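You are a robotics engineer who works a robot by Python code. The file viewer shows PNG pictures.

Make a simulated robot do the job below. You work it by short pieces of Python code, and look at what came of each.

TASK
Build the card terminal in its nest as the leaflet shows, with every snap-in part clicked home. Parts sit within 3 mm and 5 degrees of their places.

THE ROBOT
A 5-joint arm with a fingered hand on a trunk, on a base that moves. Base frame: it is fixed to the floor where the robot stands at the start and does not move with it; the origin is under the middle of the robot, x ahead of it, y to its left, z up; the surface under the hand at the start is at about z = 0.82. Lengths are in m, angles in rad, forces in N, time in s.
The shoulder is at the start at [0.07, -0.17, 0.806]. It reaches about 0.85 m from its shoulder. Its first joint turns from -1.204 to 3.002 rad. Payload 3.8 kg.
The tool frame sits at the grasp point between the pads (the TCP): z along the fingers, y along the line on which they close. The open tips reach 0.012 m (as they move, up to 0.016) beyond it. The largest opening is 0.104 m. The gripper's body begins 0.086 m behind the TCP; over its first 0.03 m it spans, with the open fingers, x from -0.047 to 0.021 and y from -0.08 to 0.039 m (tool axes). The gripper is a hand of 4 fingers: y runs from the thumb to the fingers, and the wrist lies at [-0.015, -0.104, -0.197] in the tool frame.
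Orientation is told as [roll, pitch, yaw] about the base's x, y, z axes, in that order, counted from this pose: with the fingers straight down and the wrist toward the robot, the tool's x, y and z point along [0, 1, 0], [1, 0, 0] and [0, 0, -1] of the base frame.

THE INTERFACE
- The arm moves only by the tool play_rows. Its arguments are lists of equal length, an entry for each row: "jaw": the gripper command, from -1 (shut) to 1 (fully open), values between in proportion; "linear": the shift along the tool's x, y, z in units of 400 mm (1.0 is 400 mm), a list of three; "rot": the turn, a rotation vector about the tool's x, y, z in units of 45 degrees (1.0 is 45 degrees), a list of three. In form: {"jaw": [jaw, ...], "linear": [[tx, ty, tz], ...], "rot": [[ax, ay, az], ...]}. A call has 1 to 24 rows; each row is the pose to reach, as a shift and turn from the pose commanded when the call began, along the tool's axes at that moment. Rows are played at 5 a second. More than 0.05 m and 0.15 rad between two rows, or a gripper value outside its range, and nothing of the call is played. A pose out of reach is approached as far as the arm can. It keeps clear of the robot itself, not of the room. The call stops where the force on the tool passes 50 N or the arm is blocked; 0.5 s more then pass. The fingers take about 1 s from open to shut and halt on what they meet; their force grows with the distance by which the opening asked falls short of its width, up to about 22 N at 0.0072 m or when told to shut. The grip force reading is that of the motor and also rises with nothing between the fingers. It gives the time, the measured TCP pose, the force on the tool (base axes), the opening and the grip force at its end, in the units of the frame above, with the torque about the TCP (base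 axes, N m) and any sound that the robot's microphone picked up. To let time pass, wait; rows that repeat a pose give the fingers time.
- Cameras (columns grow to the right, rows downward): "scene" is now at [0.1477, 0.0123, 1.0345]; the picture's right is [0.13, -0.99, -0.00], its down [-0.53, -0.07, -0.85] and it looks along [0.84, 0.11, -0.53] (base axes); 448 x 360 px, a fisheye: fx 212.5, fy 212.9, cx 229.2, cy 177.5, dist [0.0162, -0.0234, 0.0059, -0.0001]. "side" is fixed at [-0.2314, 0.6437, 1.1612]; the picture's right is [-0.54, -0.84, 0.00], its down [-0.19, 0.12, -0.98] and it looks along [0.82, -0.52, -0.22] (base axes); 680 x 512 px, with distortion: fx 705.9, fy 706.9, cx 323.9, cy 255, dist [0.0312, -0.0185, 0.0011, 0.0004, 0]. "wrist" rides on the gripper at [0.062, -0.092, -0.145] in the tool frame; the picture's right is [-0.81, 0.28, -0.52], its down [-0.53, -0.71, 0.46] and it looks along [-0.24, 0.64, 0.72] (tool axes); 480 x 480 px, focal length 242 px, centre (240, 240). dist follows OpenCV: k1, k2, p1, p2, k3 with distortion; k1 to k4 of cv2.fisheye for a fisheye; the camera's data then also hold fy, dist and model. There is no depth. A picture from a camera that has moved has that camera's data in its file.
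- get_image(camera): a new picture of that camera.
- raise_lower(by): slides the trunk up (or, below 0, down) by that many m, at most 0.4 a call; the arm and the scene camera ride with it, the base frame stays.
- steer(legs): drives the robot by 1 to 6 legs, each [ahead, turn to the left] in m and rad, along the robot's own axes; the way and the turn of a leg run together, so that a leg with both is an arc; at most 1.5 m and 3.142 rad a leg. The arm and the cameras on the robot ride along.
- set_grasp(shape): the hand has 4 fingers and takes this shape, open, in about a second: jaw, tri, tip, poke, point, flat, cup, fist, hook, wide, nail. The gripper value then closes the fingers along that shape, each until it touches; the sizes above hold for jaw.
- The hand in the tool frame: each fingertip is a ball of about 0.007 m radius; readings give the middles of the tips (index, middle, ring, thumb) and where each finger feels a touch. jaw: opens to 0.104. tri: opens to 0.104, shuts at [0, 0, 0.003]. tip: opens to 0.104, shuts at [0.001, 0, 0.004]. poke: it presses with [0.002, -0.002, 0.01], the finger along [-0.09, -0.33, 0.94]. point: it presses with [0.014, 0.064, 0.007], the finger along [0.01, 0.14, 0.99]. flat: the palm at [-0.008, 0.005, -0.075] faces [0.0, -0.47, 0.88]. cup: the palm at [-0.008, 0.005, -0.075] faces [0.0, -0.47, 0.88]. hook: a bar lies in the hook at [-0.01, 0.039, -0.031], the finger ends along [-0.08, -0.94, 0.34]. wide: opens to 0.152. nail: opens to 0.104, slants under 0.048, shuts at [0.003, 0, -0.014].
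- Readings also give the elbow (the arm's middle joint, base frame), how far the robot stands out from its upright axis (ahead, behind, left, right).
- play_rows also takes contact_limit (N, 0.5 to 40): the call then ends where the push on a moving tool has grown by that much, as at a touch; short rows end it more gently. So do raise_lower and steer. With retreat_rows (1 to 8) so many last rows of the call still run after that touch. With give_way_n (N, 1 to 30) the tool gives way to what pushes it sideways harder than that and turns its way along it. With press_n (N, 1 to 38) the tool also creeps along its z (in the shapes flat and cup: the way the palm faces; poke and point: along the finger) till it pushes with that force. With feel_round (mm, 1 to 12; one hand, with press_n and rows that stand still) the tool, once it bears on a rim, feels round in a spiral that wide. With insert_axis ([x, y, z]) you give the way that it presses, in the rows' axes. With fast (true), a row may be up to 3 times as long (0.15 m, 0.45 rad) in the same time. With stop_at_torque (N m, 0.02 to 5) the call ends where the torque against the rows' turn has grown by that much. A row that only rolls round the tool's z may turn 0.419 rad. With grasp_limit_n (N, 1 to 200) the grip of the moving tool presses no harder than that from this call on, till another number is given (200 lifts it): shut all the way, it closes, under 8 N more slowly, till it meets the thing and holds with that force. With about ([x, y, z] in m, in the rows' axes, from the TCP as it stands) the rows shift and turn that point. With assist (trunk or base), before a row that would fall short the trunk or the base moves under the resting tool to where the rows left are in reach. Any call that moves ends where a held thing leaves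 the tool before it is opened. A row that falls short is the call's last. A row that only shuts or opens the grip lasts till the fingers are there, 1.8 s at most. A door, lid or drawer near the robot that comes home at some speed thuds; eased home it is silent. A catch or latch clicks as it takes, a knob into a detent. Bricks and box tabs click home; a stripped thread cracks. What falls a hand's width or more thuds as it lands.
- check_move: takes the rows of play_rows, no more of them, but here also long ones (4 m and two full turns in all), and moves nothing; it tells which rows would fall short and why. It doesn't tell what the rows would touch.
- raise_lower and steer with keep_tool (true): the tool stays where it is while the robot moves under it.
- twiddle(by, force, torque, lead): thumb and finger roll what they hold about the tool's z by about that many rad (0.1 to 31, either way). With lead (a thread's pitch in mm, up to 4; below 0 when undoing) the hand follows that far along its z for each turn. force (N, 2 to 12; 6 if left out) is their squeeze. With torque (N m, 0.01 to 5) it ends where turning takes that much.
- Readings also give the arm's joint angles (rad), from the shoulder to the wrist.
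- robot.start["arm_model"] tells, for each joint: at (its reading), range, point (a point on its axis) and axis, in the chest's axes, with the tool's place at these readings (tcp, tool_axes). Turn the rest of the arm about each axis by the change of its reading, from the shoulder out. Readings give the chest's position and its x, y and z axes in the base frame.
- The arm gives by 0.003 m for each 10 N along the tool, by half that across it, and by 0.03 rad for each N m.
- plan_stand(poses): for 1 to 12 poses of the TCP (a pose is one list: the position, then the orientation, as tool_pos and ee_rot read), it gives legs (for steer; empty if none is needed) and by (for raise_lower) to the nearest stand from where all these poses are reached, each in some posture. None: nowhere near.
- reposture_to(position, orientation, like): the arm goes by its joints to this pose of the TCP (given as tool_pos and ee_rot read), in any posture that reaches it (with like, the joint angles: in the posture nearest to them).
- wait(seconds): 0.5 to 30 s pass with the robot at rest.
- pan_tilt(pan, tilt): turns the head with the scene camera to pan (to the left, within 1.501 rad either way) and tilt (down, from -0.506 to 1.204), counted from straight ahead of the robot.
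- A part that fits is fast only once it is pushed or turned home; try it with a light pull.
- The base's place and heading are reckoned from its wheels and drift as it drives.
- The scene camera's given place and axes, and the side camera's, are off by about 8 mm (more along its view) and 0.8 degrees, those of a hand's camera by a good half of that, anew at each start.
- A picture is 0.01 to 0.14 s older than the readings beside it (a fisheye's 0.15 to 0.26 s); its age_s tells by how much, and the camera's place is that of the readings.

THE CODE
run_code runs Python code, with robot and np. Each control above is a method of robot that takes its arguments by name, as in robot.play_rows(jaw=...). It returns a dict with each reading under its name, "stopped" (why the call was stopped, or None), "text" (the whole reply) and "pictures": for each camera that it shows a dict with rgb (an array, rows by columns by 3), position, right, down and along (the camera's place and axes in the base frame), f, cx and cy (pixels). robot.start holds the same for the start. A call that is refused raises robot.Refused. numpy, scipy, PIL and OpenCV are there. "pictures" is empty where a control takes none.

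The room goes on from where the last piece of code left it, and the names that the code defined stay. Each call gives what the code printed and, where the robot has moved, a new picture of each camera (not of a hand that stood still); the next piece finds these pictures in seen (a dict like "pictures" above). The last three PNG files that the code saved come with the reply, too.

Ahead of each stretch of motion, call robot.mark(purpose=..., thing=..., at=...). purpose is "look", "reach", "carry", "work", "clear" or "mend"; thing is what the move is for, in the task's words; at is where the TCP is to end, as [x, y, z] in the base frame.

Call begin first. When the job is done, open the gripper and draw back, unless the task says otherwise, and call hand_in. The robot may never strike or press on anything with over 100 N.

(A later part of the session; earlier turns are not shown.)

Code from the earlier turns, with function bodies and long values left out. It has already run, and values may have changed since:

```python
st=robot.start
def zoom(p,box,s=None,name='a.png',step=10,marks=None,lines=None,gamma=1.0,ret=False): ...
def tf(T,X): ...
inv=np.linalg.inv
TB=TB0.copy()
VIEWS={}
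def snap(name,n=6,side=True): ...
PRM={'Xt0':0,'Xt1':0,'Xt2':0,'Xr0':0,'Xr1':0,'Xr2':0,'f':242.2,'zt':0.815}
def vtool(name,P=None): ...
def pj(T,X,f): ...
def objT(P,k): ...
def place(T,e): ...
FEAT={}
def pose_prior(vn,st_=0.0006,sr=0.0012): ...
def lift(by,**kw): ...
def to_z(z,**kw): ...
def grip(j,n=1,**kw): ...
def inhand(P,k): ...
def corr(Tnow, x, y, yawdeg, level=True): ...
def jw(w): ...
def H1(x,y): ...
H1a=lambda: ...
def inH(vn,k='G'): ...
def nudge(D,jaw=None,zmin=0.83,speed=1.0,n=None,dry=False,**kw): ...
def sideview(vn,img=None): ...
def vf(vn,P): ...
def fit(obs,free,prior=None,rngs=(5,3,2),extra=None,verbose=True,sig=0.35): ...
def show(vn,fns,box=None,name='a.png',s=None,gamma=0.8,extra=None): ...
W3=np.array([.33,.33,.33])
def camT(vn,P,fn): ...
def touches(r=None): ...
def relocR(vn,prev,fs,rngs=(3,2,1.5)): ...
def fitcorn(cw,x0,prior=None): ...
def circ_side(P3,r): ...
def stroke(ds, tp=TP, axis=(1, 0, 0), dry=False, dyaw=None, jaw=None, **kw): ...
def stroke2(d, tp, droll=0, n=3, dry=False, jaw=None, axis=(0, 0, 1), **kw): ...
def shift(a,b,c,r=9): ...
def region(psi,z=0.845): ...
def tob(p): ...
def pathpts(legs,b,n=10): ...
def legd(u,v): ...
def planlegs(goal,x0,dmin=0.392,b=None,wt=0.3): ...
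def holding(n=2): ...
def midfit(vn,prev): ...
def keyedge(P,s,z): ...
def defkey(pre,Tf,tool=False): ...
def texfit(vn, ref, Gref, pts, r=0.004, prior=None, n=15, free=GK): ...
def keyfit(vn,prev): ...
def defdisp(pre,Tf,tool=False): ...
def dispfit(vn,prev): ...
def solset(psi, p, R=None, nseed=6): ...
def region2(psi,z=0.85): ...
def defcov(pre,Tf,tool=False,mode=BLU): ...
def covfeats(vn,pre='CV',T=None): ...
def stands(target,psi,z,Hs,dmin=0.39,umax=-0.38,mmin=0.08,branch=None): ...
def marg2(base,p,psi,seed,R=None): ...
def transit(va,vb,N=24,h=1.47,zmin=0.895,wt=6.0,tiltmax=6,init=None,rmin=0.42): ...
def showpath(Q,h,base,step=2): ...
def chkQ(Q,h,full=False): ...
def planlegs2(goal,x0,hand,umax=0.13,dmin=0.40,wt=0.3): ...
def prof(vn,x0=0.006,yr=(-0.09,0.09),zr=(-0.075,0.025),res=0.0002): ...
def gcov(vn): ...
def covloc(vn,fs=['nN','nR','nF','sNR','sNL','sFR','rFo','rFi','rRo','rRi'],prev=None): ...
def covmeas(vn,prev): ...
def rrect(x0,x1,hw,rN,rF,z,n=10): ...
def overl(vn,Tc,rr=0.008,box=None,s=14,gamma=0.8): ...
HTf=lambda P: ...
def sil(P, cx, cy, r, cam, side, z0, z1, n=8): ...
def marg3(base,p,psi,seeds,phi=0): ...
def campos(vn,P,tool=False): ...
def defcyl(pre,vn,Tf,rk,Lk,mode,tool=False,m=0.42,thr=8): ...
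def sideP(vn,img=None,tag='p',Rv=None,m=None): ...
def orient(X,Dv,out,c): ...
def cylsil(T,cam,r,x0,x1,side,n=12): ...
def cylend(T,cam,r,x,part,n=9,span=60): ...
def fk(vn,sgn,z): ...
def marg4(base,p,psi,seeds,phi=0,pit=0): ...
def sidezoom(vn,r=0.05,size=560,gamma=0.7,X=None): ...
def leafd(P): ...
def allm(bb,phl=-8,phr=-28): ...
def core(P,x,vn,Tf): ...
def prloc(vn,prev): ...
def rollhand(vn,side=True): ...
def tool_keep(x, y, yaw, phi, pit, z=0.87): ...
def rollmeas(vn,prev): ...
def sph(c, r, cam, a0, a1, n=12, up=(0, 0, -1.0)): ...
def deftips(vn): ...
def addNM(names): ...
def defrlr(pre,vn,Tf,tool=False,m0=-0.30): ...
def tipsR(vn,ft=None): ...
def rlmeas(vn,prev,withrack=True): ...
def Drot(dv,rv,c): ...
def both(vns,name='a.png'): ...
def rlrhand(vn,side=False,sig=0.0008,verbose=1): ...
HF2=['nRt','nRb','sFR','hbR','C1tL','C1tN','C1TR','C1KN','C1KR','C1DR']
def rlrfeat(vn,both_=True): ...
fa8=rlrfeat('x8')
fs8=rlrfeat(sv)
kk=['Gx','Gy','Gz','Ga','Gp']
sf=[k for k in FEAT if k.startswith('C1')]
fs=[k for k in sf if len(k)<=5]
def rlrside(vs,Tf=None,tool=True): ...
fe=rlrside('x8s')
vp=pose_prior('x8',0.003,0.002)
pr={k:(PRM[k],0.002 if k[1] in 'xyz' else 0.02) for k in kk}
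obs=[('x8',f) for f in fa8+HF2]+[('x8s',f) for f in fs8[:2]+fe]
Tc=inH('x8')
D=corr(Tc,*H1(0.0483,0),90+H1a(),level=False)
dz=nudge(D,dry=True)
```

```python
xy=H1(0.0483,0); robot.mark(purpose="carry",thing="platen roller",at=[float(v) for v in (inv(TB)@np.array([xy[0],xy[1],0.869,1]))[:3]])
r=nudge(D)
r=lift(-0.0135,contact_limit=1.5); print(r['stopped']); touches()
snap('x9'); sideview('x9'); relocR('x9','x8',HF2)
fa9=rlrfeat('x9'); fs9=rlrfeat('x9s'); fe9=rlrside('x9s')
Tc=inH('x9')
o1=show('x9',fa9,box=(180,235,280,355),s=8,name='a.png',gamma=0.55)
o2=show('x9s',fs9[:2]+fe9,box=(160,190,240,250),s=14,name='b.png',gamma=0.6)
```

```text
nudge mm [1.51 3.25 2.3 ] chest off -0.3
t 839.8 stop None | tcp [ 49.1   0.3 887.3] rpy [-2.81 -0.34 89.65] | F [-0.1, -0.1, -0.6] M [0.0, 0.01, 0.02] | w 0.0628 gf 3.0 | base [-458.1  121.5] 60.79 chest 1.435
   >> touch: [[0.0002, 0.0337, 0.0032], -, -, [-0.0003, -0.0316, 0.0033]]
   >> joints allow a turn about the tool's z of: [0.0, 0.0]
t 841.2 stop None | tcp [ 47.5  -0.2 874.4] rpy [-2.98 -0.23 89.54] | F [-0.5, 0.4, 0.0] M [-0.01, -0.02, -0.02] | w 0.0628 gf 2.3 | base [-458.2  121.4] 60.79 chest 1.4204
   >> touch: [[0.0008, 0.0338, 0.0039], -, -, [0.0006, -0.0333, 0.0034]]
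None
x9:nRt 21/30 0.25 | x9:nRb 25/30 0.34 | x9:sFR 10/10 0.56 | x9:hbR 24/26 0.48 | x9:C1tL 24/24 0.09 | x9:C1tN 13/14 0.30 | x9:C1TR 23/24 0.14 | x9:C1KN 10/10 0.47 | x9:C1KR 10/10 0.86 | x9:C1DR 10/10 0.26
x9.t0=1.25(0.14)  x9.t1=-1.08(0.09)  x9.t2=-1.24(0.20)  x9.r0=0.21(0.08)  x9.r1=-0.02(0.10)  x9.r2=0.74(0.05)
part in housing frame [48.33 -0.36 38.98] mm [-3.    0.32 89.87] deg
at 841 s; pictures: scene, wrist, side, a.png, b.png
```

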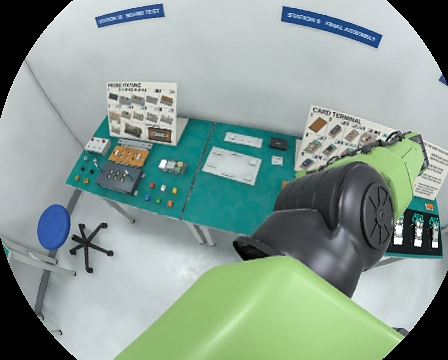

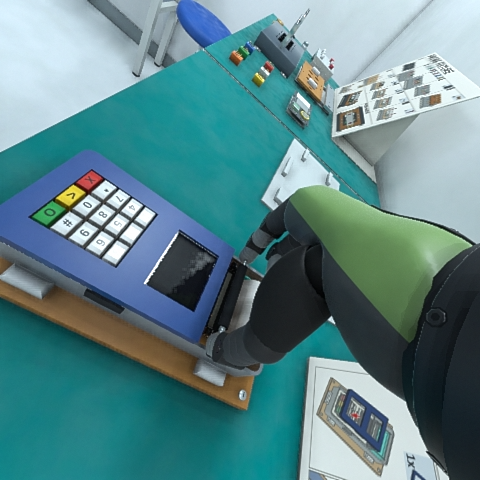

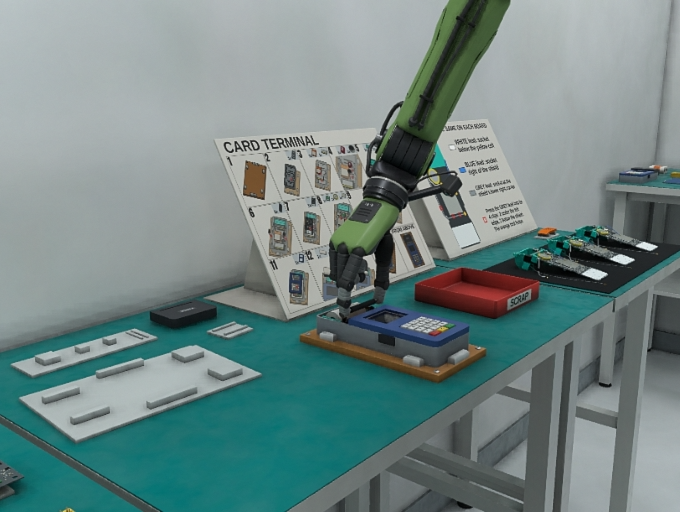

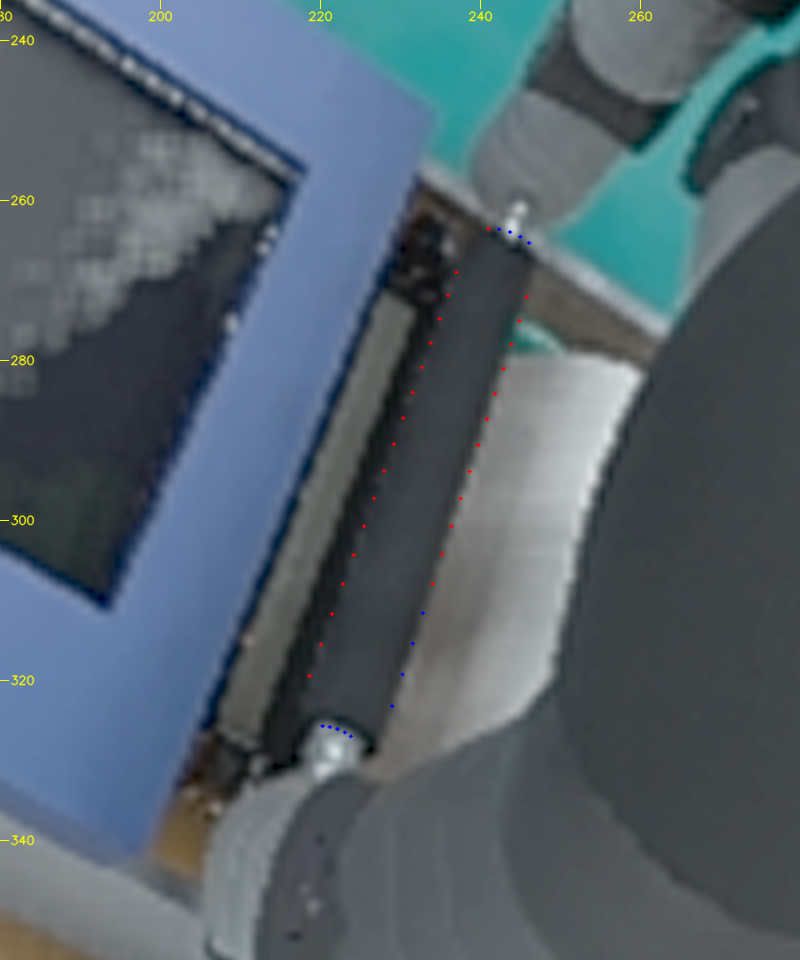

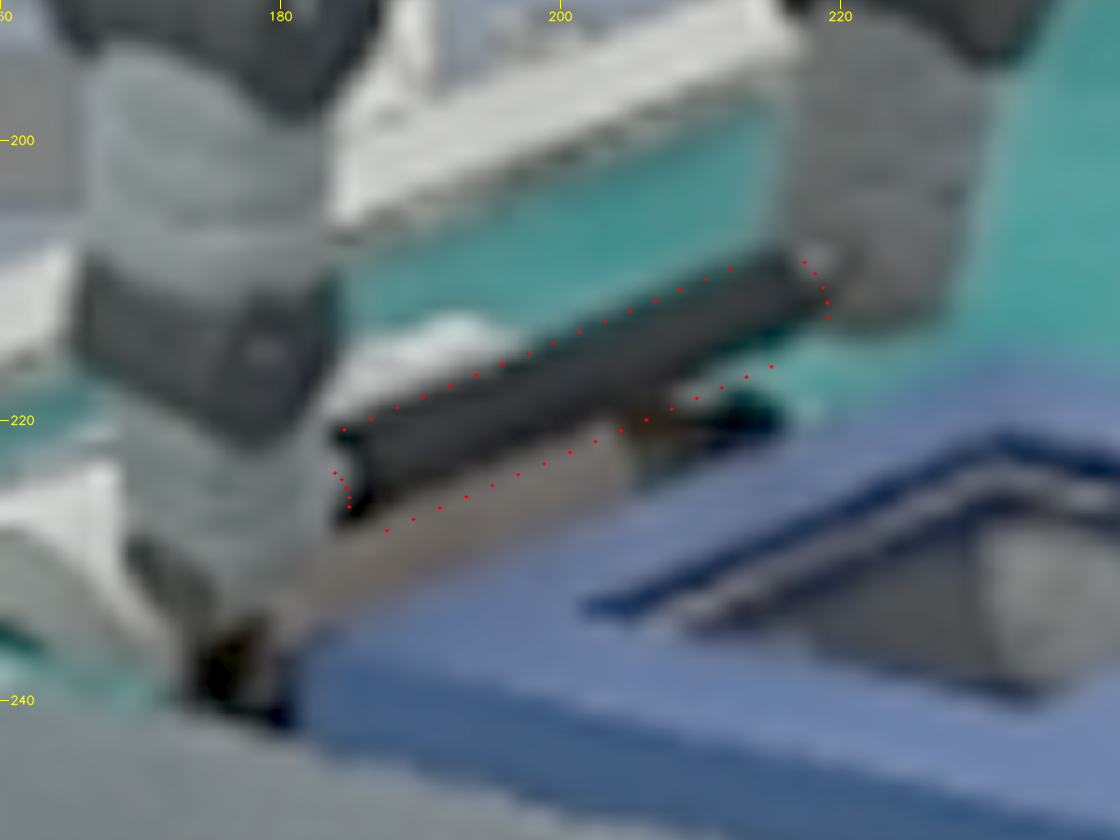

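```python
def hl(vn,pts,tool=False):
    X=tf(HTf(PRM),np.array(pts,float)/1000); T=camT(vn,PRM,'C1tL'); return pj(T,X,vf(vn,PRM))
Ls=[]
for s_ in (1,-1):
    for u0,u1 in [(42.3,45.3),(51.3,54.3)]:
        Ls.append((hl('x9',[(u0,s_*28.3,30),(u1,s_*28.3,30),(u1,s_*33,30),(u0,s_*33,30),(u0,s_*28.3,30)]),(255,255,0)))
zoom(VIEWS['x9'],(190,245,260,350),11,'a.png',20,gamma=0.5,lines=Ls)
zoom(VIEWS['x9'],(190,245,260,350),11,'b.png',20,gamma=0.5)
Ls=[]
for s_ in (1,-1):
    for u0,u1 in [(42.3,45.3),(51.3,54.3)]:
        Ls.append((hl('x8',[(u0,s_*28.3,30),(u1,s_*28.3,30),(u1,s_*33,30),(u0,s_*33,30),(u0,s_*28.3,30)]),(255,255,0)))
zoom(VIEWS['x8'],(190,245,260,350),11,'c.png',20,gamma=0.5,lines=Ls)
```

```text
at 841 s; pictures: a.png, b.png, c.png
```

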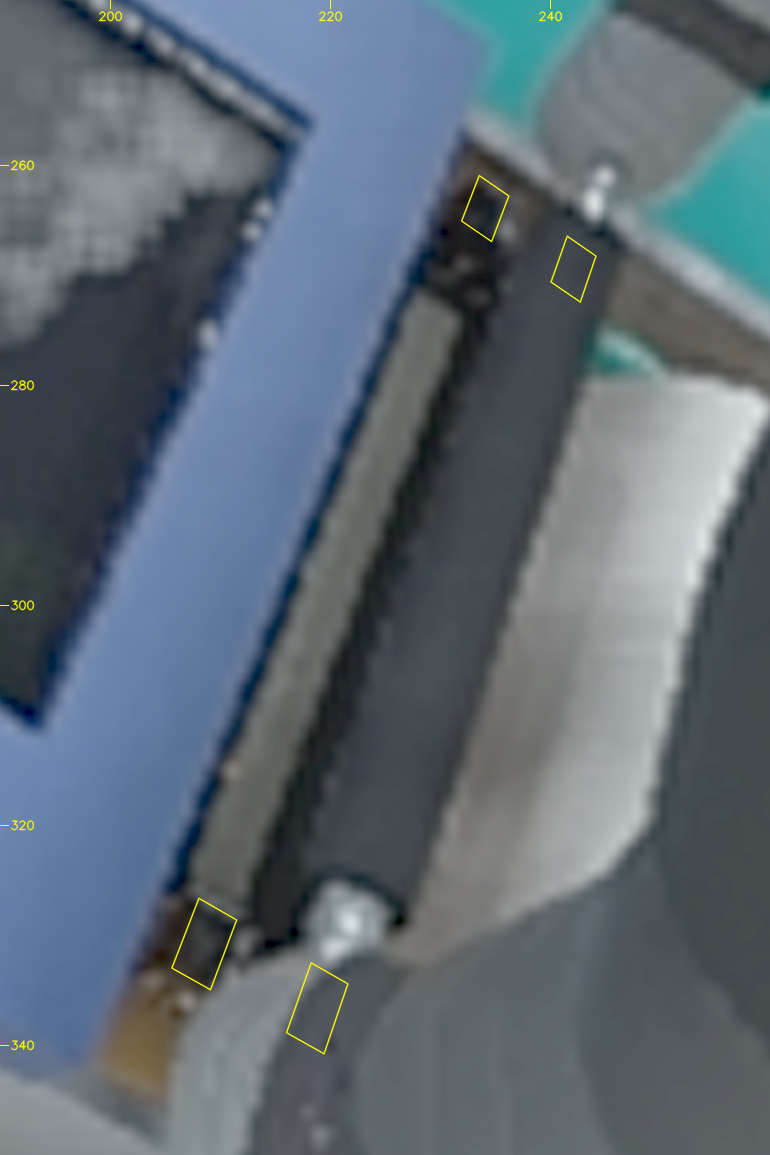

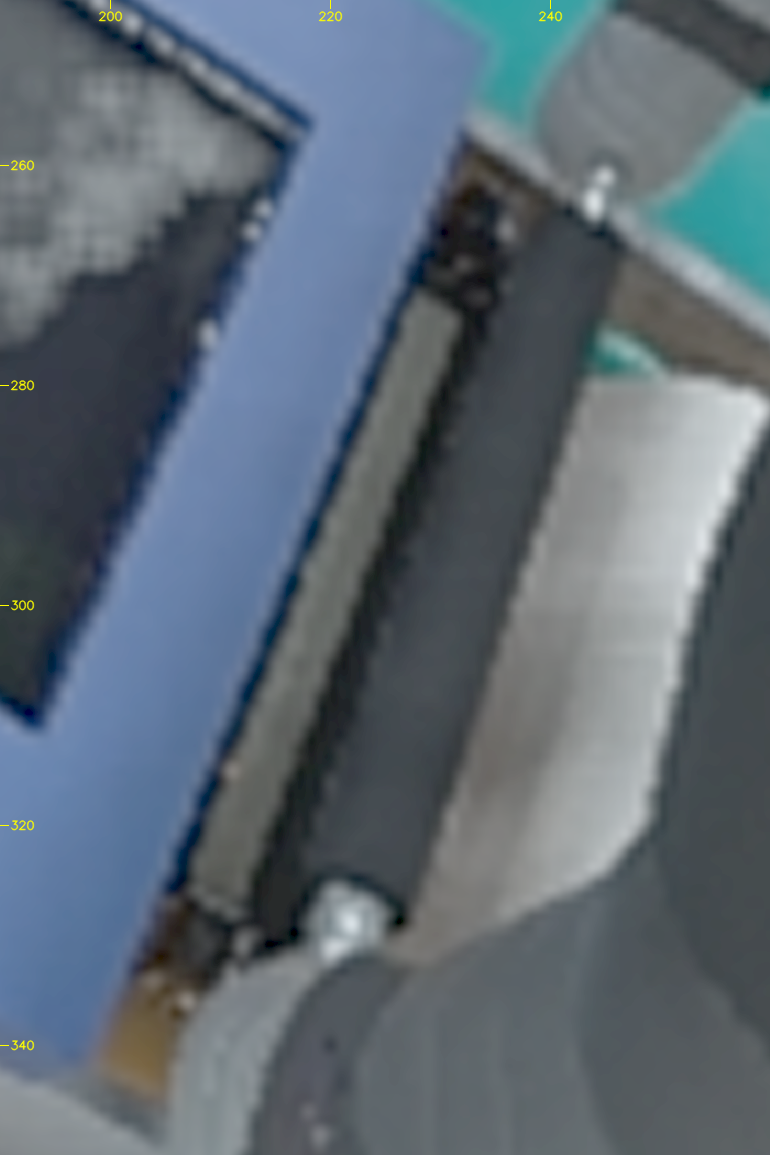

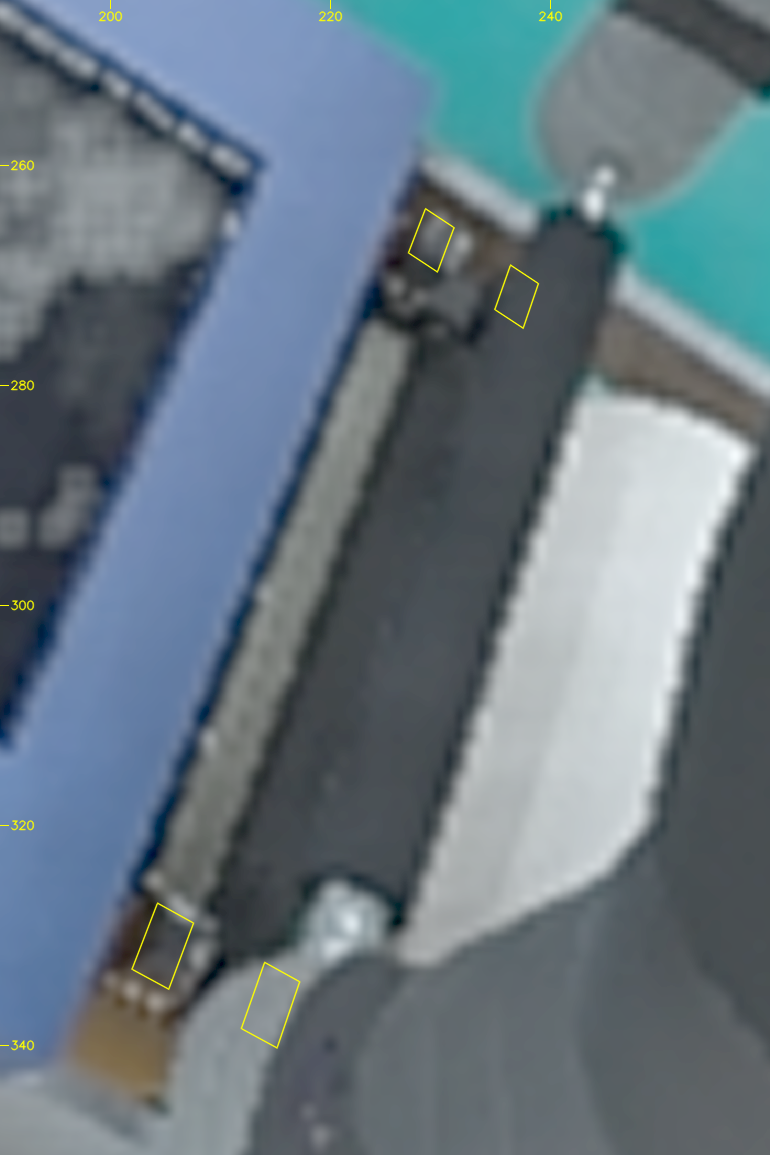

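```python
G0={k:PRM[k] for k in kk}
pr={k:(G0[k],0.0015 if k[1] in 'xyz' else 0.02) for k in kk}
for v in ('x8','x9'):
    vp=pose_prior(v,0.003,0.002); vp[v+'.r2']=(0.012,0.006); pr.update(vp)
obs=[('x8',f) for f in fa8+HF2]+[('x8s',f) for f in fs8[:2]+fe]+[('x9',f) for f in fa9+HF2]+[('x9s',f) for f in fs9[:2]+fe9]
M=fit(obs,list(pr),pr,rngs=(2.5,2,1.5),verbose=2)
Tc=inH('x9')
o2=show('x9s',fs9[:2]+fe9,box=(160,190,240,250),s=14,name='b.png',gamma=0.6)
print(st['fingertips'] if 'fingertips' in st else [k for k in st])
```

```text
x8:gqax8 16/16 0.21 | x8:gqbx8 0/16 0.00 | x8:gqpx8 5/5 0.43 | x8:gqmx8 5/5 0.13 | x8:nRt 22/30 0.19 | x8:nRb 26/30 0.33 | x8:sFR 10/10 0.47 | x8:hbR 25/26 0.44 | x8:C1tL 24/24 0.20 | x8:C1tN 14/14 0.30 | x8:C1TR 24/24 0.20 | x8:C1KN 10/10 0.38 | x8:C1KR 10/10 0.70 | x8:C1DR 10/10 0.34 | x8s:gqax8s 16/16 0.11 | x8s:gqbx8s 16/16 0.18 | x8s:gspx8s 5/5 0.61 | x8s:gsmx8s 1/5 0.60 | x9:gqax9 16/16 0.18 | x9:gqbx9 0/16 0.00 | x9:gqpx9 5/5 0.50 | x9:gqmx9 5/5 0.09 | x9:nRt 21/30 0.27 | x9:nRb 25/30 0.38 | x9:sFR 10/10 0.40 | x9:hbR 24/26 0.49 | x9:C1tL 24/24 0.17 | x9:C1tN 13/14 0.35 | x9:C1TR 23/24 0.18 | x9:C1KN 10/10 0.39 | x9:C1KR 10/10 0.79 | x9:C1DR 10/10 0.34 | x9s:gqax9s 16/16 0.23 | x9s:gqbx9s 14/16 0.35 | x9s:gspx9s 5/5 0.53 | x9s:gsmx9s 3/5 1.43
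Gx=-0.96(0.13)  Gy=0.04(0.16)  Gz=-3.83(0.20)  Ga=88.95(0.34)  Gp=1.15(0.35)  x8.t0=0.70(0.14)  x8.t1=-2.26(0.10)  x8.t2=-0.79(0.16)  x8.r0=0.11(0.08)  x8.r1=-0.02(0.10)  x8.r2=0.72(0.05)  x9.t0=1.39(0.13)  x9.t1=-1.09(0.09)  x9.t2=-1.08(0.15)  x9.r0=0.16(0.08)  x9.r1=0.00(0.10)  x9.r2=0.76(0.06)
part in housing frame [48.17 -0.89 39.99] mm [-2.97  0.71 89.62] deg
[[-0.0007, 0.0388, 0.0035], [-0.0086, -0.0037, -0.0533], [-0.0256, -0.0064, -0.0607], [0.0004, -0.0391, 0.0027]]
at 841 s; pictures: b.png
```

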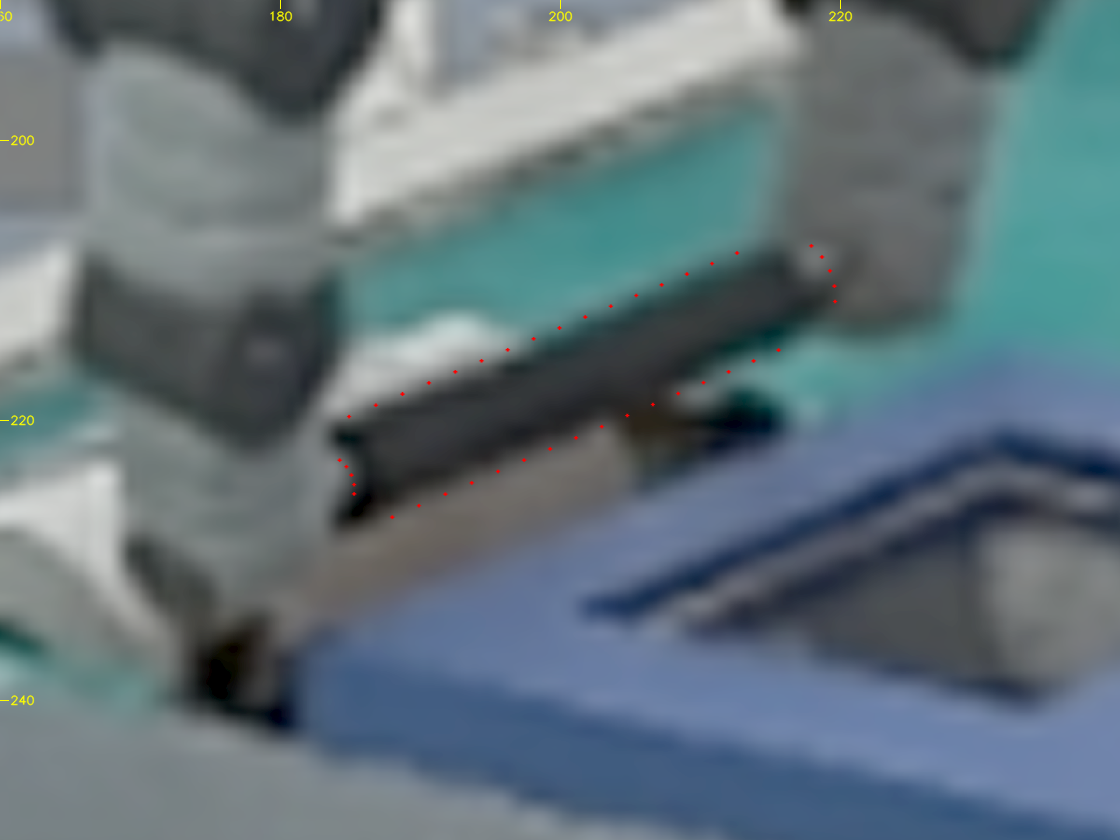

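```python
PRM.update(Gy=0.0002,Gz=-0.004,Gx=-0.0009)
Tc=inH('x9')
D=corr(Tc,*H1(0.0483,0.0001),90+H1a(),level=False)
dz=nudge(D,dry=True)
z0=st['tool_pos'][2]
r=nudge(D)
r=to_z(z0-0.0052,contact_limit=1.5); print(r['stopped'])
snap('x10'); sideview('x10'); relocR('x10','x9',HF2)
fa10=rlrfeat('x10'); fs10=rlrfeat('x10s'); fe10=rlrside('x10s')
Tc=inH('x10')
o1=show('x10',fa10,box=(180,235,280,355),s=8,name='a.png',gamma=0.55)
o2=show('x10s',fs10[:2]+fe10,box=(160,195,240,255),s=14,name='b.png',gamma=0.6)
```

```text
part in housing frame [48.24 -0.73 39.83] mm [-2.97  0.71 89.62] deg
nudge mm [0.05 0.83 0.75] chest off 1.0
nudge mm [0.05 0.83 0.75] chest off 1.0
t 841.6 stop None | tcp [ 49.6   0.8 875.6] rpy [-2.98 -0.4  90.05] | F [-0.2, -0.5, 0.1] M [-0.01, 0.0, 0.01] | w 0.0628 gf 3.3 | base [-458.2  121.4] 60.79 chest 1.4206
   >> touch: [[-0.0001, 0.0334, 0.0043], -, -, [-0.0002, -0.033, 0.0027]]
   >> joints allow a turn about the tool's z of: [0.0, 0.0]
t 842.5 stop None | tcp [ 49.3   2.  868.3] rpy [-2.92 -0.4  90.05] | F [0.0, -0.3, -0.2] M [0.01, 0.04, -0.02] | w 0.0628 gf 2.7 | base [-458.2  121.4] 60.78 chest 1.4149
   >> touch: [[0.0, 0.0336, 0.0035], -, -, [-0.0002, -0.0325, 0.0033]]
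None
x10:nRt 22/30 0.17 | x10:nRb 25/30 0.27 | x10:sFR 10/10 0.66 | x10:hbR 23/26 0.49 | x10:C1tL 24/24 0.12 | x10:C1tN 12/14 0.34 | x10:C1TR 23/24 0.07 | x10:C1KN 10/10 0.45 | x10:C1KR 10/10 0.93 | x10:C1DR 10/10 0.19
x10.t0=-0.55(0.14)  x10.t1=-2.05(0.08)  x10.t2=-0.62(0.20)  x10.r0=0.12(0.08)  x10.r1=0.02(0.10)  x10.r2=0.73(0.05)
part in housing frame [48.1   0.55 34.19] mm [-2.9   0.57 90.12] deg
at 843 s; pictures: scene, wrist, side, a.png, b.png
```

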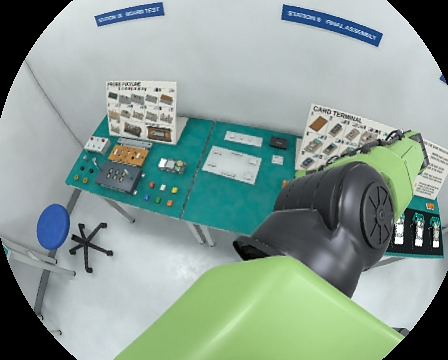

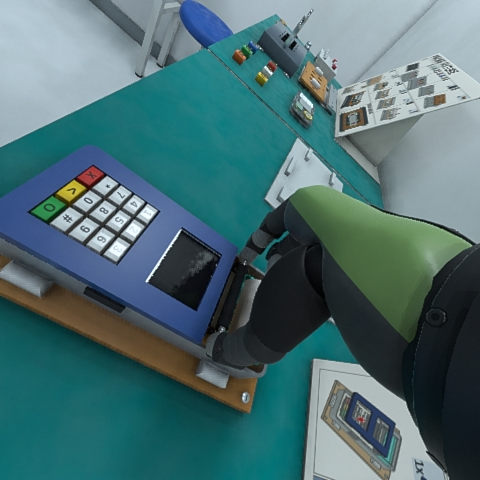

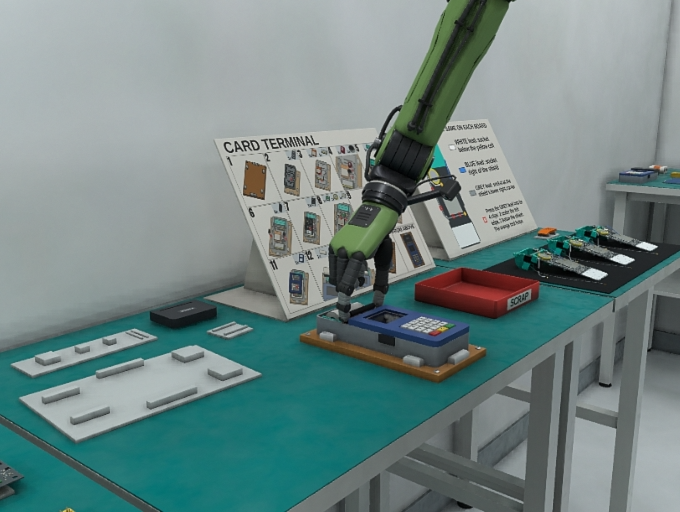

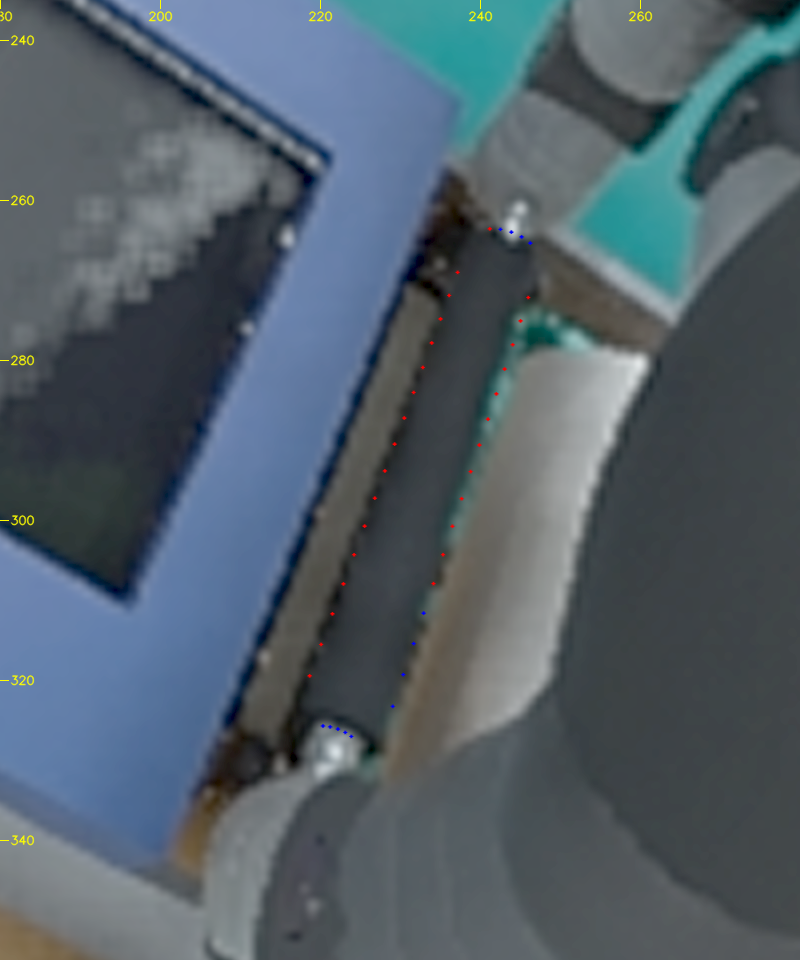

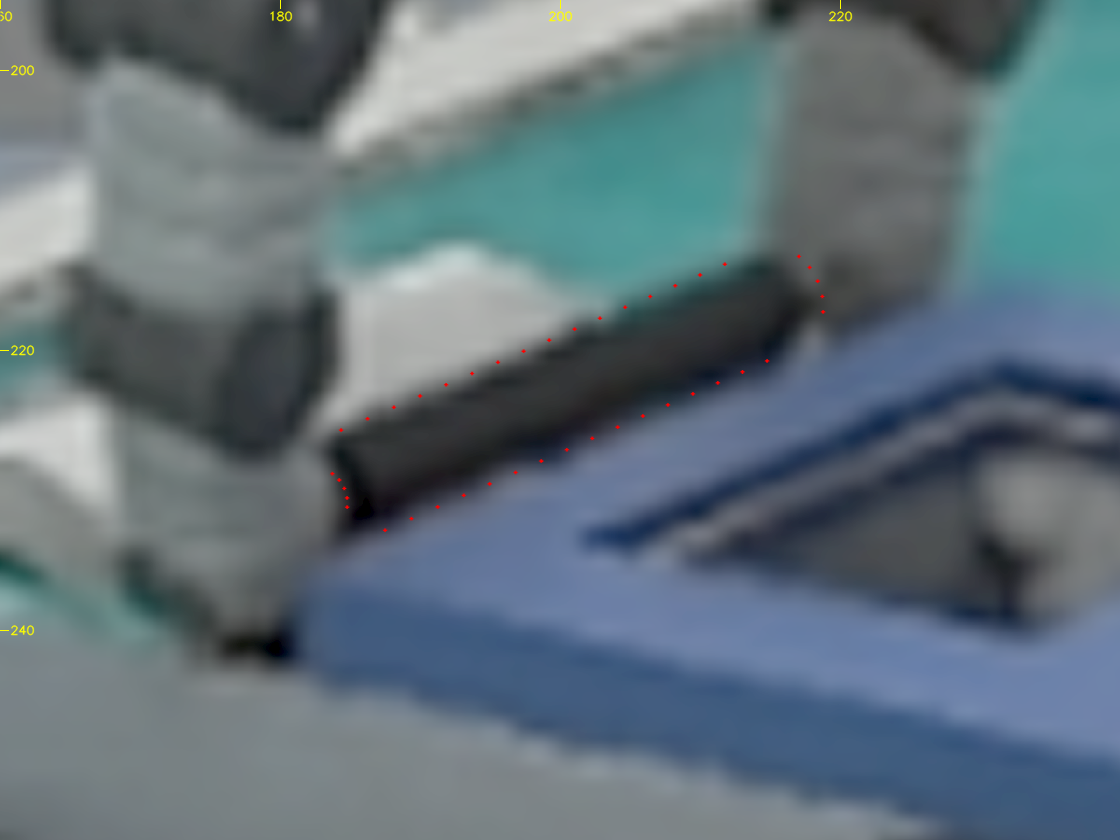

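```python
r=grip(jw(0.073),2); print(r['text'][:900])
snap('x11'); sideview('x11'); relocR('x11','x10',HF2)
zoom(VIEWS['x11'],(180,235,280,355),9,'a.png',20,gamma=0.55)
zoom(VIEWS['x11s'],(150,195,245,255),14,'b.png',20,gamma=0.6)
```

```text
t 843.9 stop None | tcp [ 49.1   2.1 868.5] rpy [-2.92 -0.34 90.05] | F [0.4, 0.2, 0.2] M [0.05, 0.01, 0.03] | w 0.0727 gf 0.0 | base [-458.1  121.4] 60.8 chest 1.4151
   >> mean force: [0.19, 0.16, -0.05]
   >> joints allow a turn about the tool's z of: [0.0, 0.0]
   tips [[0.0002, 0.0435, 0.0042], [-0.0087, -0.004, -0.0482], [-0.0247, -0.0066, -0.0563], [0.0, -0.0442, 0.0028]]
time: 843.9
tool_pos: [0.5242, 0.0913, 0.8689]
ee_rot: [-0.051, -0.006, 1.899]
ft_force: [0.4, 0.2, 0.2]
mean force: [0.19, 0.16, -0.05]
moment: [0.05, 0.01, 0.03]
gripper_width: 0.0727
grip_force: 0.0
shape: tip
fingertips: [[0.0002, 0.0435, 0.0042], [-0.0087, -0.004, -0.0482], [-0.0247, -0.0066, -0.0563], [0.0, -0.0442, 0.0028]]
joint angles: [-1.089, 1.141, 0.0, 1.368, 0.0, 0.492, 0.679]
elbow: [0.4679, -0.087, 1.3272]
joints allow a turn about the tool's z of: [0.0, 0.0]
trunk travel left (down, up): [-0.867, 0.073]
robot x, y, heading: [0.0038, 0.0416, 1.39]
stands out: [0.272, 0.272, 0.309, 0.613]
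chest position: [0.0056, 0.0425, 1.4151]
chest axes: [[0.1821, 0.9833, 0.0], [-0.9833, 0.1821, 0.0003], [0.0003, -0.0001, 1.0]]
head pan, tilt: [-0.852, 1.051]
x11:nRt 23/30 0.19 | x11:nRb 25/30 0.31 | x11:sFR 10/10 0.64 | x11:hbR 24/26 0.49 | x11:C1tL 24/24 0.11 | x11:C1tN 13/14 0.30 | x11:C1TR 23/24 0.09 | x11:C1KN 10/10 0.45 | x11:C1KR 10/10 0.88 | x11:C1DR 10/10 0.22
x11.t0=-0.83(0.13)  x11.t1=-2.24(0.08)  x11.t2=-0.72(0.20)  x11.r0=0.14(0.08)  x11.r1=0.02(0.10)  x11.r2=0.72(0.05)
at 844 s; pictures: scene, wrist, side, a.png, b.png
```

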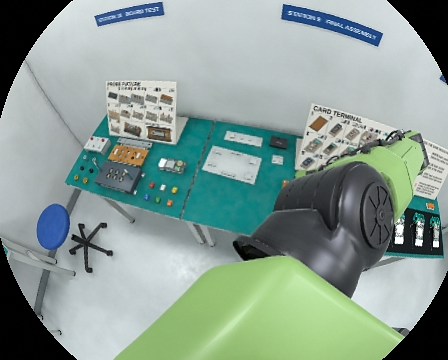

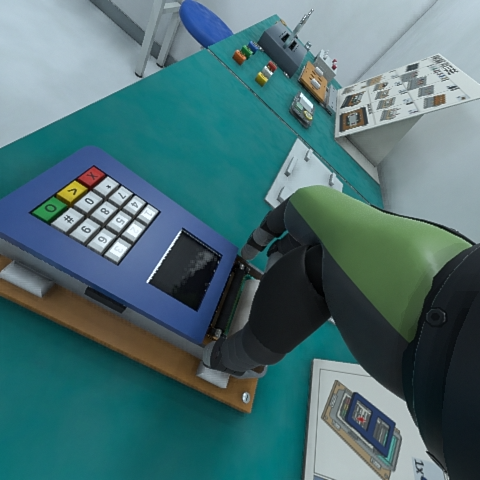

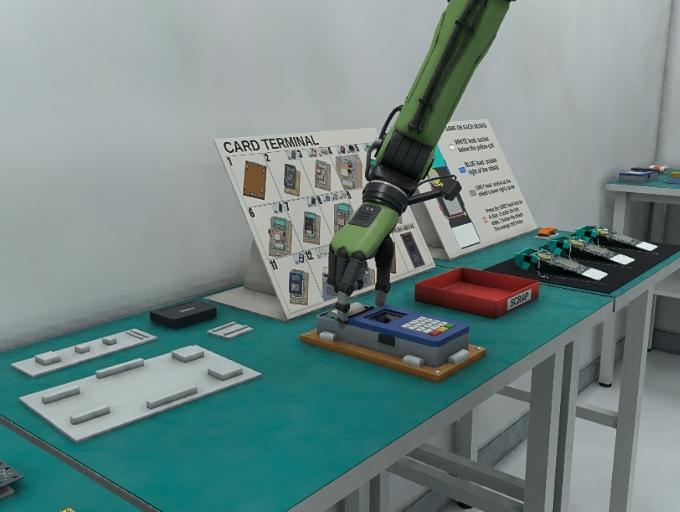

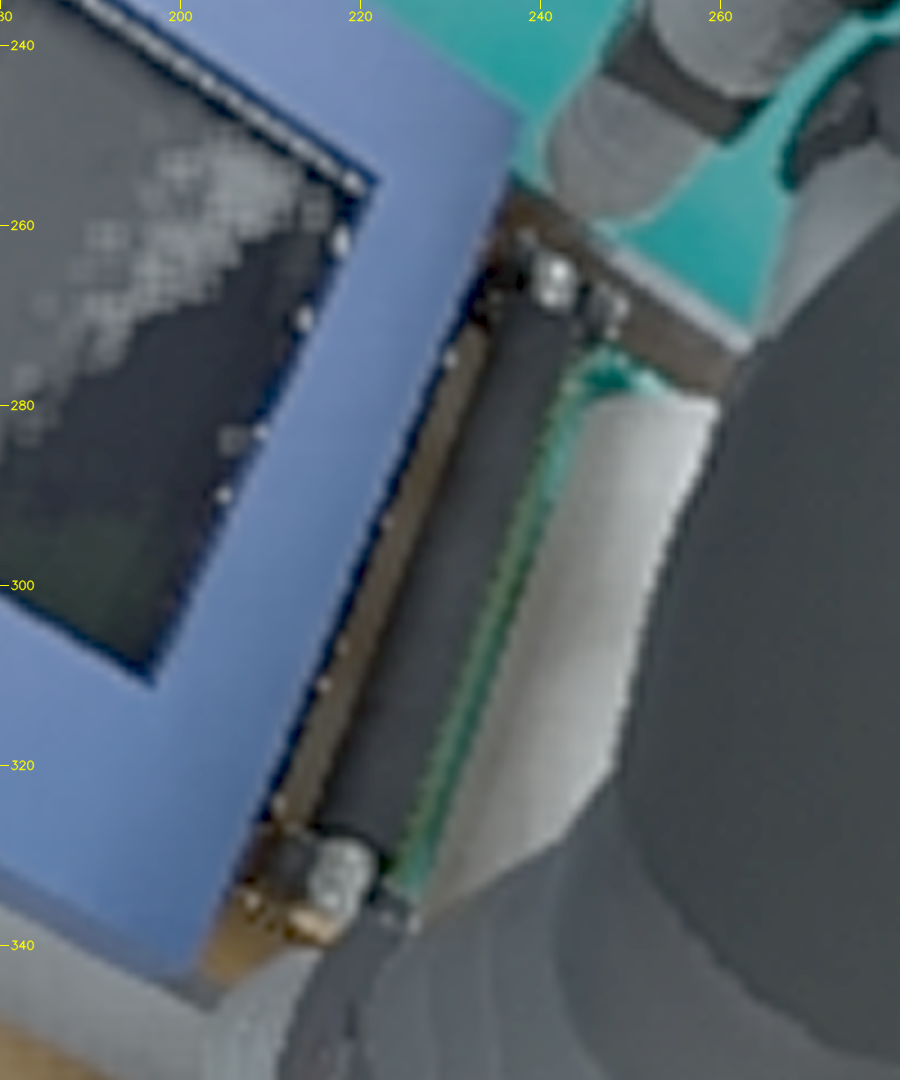

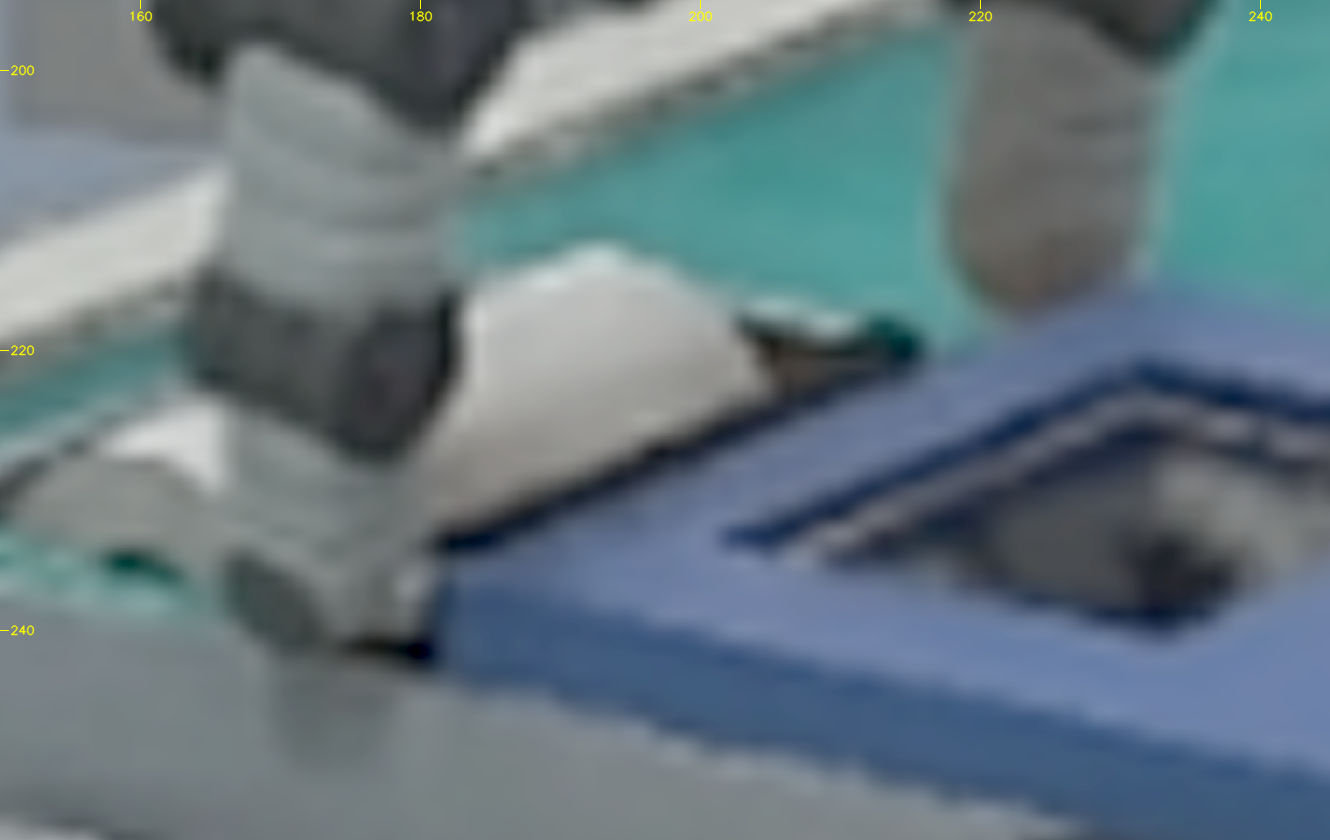

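```python
for k,v in dict(x=0.0483,y=0.0003,z=0.0285,a=np.radians(90),p=0.0,r=0.0).items(): PRM['PL'+k]=v
PLf=lambda P: HTf(P)@objT(P,'PL')
def plfeat(vn):
    fa=defrlr('pl',vn,PLf,tool=False,m0=-0.42); cam=campos(vn,PRM,False)
    FEAT['plp'+vn]=((lambda P: cylend(PLf(P),cam,P['RLr_'],P['RLL']/2,1,n=5,span=25)),-np.array(W3),6)
    def pinroot(P):
        T=PLf(P); X,Dv=cylend(np.eye(4),tf(inv(T),cam),P['RPr_'],-P['RLL']/2,1,n=5,span=40); return place(T,(X,Dv))
    FEAT['plm'+vn]=(pinroot,-np.array(W3),6); fa+=['plp'+vn,'plm'+vn]; addNM(fa); return fa
fp=plfeat('x11'); fps=plfeat('x11s')
kp=['PLx','PLy','PLz','PLa']
pr={'PLx':(0.0483,0.0006),'PLy':(0.0003,0.001),'PLz':(0.0285,0.003),'PLa':(np.pi/2,0.015)}
fit([('x11',f) for f in fp]+[('x11s',f) for f in fps[:2]],kp,pr,rngs=(2.5,2,1.5))
show('x11',fp,box=(180,235,280,355),s=8,name='a.png',gamma=0.55);show('x11s',fps[:2],box=(160,195,240,255),s=14,name='b.png',gamma=0.6);
```

```text
x11:plax11 15/16 0.41 | x11:plbx11 16/16 0.18 | x11:plpx11 5/5 0.97 | x11:plmx11 5/5 0.19 | x11s:plax11s 13/16 0.09 | x11s:plbx11s 0/16 0.00
PLx=49.05(0.16)  PLy=0.52(0.22)  PLz=27.47(0.25)  PLa=90.02(0.36)
at 844 s; pictures: a.png, b.png
```

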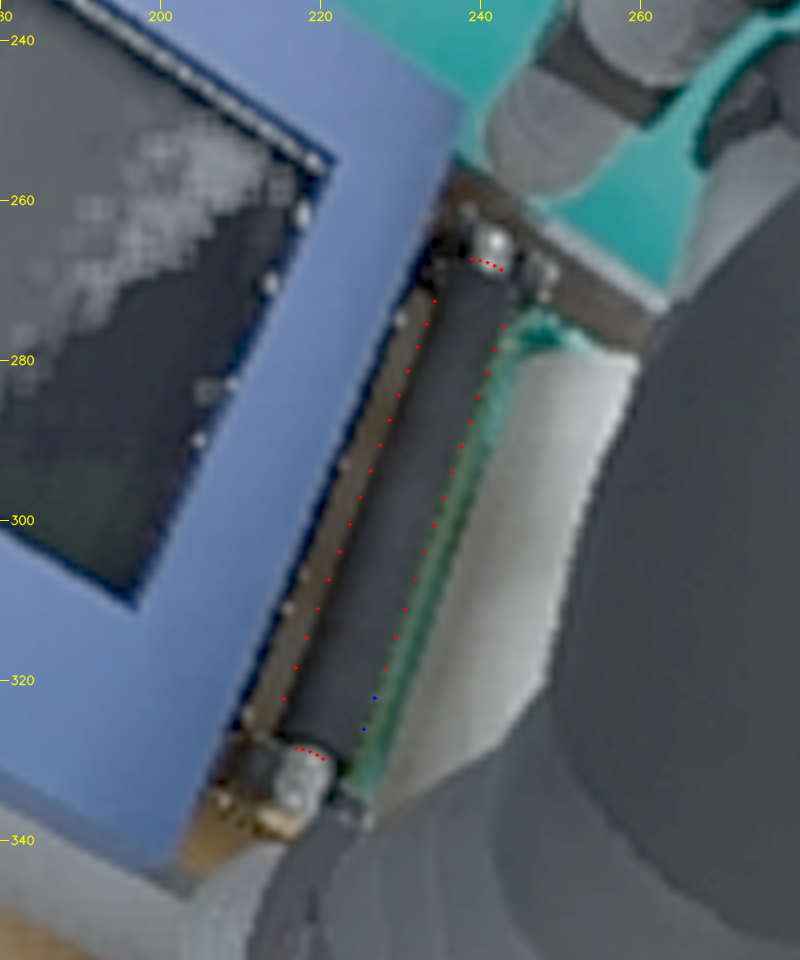

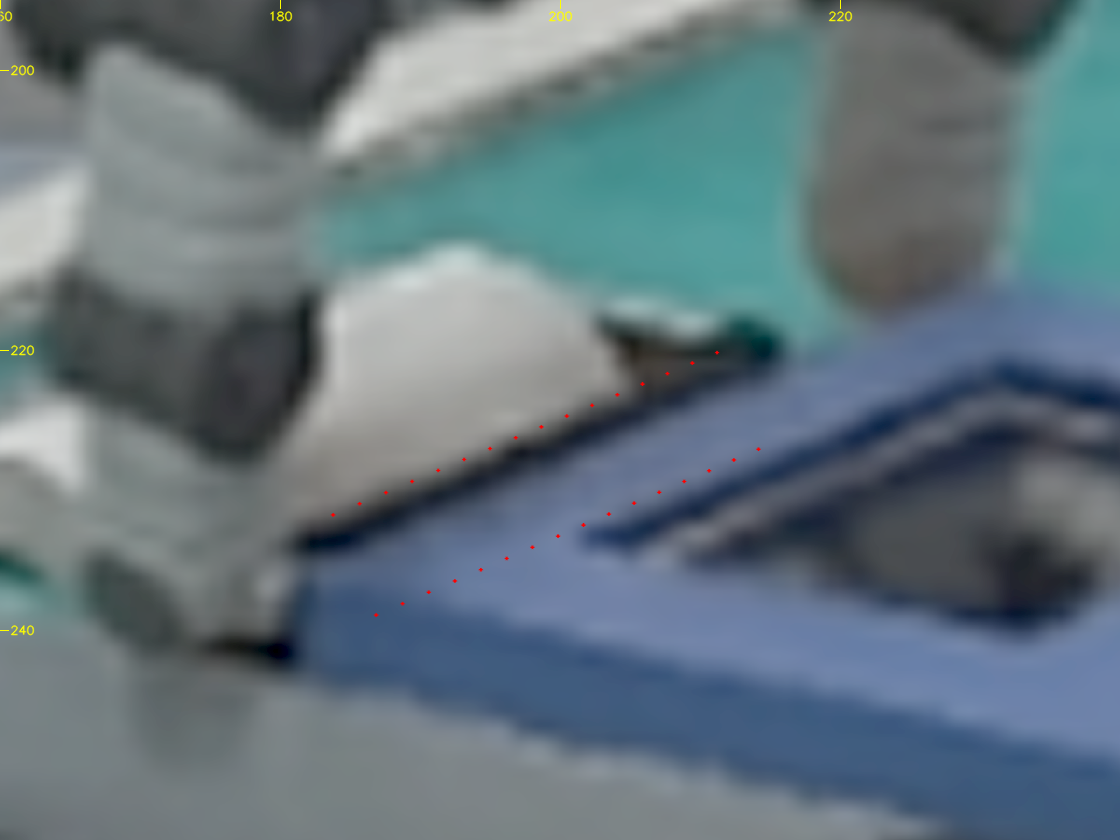

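```python
xy=H1(0.049,0); robot.mark(purpose="work",thing="platen roller",at=[float(v) for v in (inv(TB)@np.array([xy[0],xy[1],0.871,1]))[:3]])
r=lift(0.011)
r=grip(-1,3,grasp_limit_n=12)
snap('x12'); sideview('x12'); relocR('x12','x11',HF2)
Th=inv(HTf(PRM))@vtool('x12')
for p in st['fingertips']: print((tf(Th,np.array(p))*1000).round(1))
zoom(VIEWS['x12'],(170,225,290,365),7,'a.png',20,gamma=0.55)
zoom(VIEWS['x12s'],(150,175,245,255),12,'b.png',20,gamma=0.6)
```

```text
t 844.7 stop None | tcp [ 49.4   2.2 878.8] rpy [-2.81 -0.23 90.23] | F [-0.9, -0.4, 0.4] M [0.01, 0.02, 0.02] | w 0.0727 gf 0.0 | base [-458.1  121.4] 60.8 chest 1.4225
t 848.2 stop None | tcp [ 49.5   2.1 878.7] rpy [-2.81 -0.23 90.23] | F [-0.7, 0.3, 0.2] M [-0.01, 0.01, 0.01] | w 0.0 gf 12.0 | base [-458.1  121.5] 60.81 chest 1.4225
   >> mean force: [-0.12, -0.05, 0.03]
   >> joints allow a turn about the tool's z of: [0.0, 0.0]
   tips [[0.0017, 0.0008, 0.0029], [-0.0088, -0.0033, -0.0504], [-0.0257, -0.0072, -0.0596], [-0.0011, -0.0069, 0.0031]]
x12:nRt 21/30 0.17 | x12:nRb 25/30 0.33 | x12:sFR 10/10 0.60 | x12:hbR 24/26 0.47 | x12:C1tL 24/24 0.09 | x12:C1tN 13/14 0.29 | x12:C1TR 23/24 0.12 | x12:C1KN 10/10 0.48 | x12:C1KR 10/10 0.84 | x12:C1DR 10/10 0.25
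x12.t0=-0.49(0.15)  x12.t1=-2.55(0.09)  x12.t2=-0.56(0.21)  x12.r0=0.21(0.08)  x12.r1=0.02(0.10)  x12.r2=0.64(0.05)
[47.4  0.8 45.7]
[55.4 -3.6 99.4]
[ 72.   -7.2 109.4]
[50.4 -6.9 45.6]
at 849 s; pictures: scene, wrist, side, a.png, b.png
```

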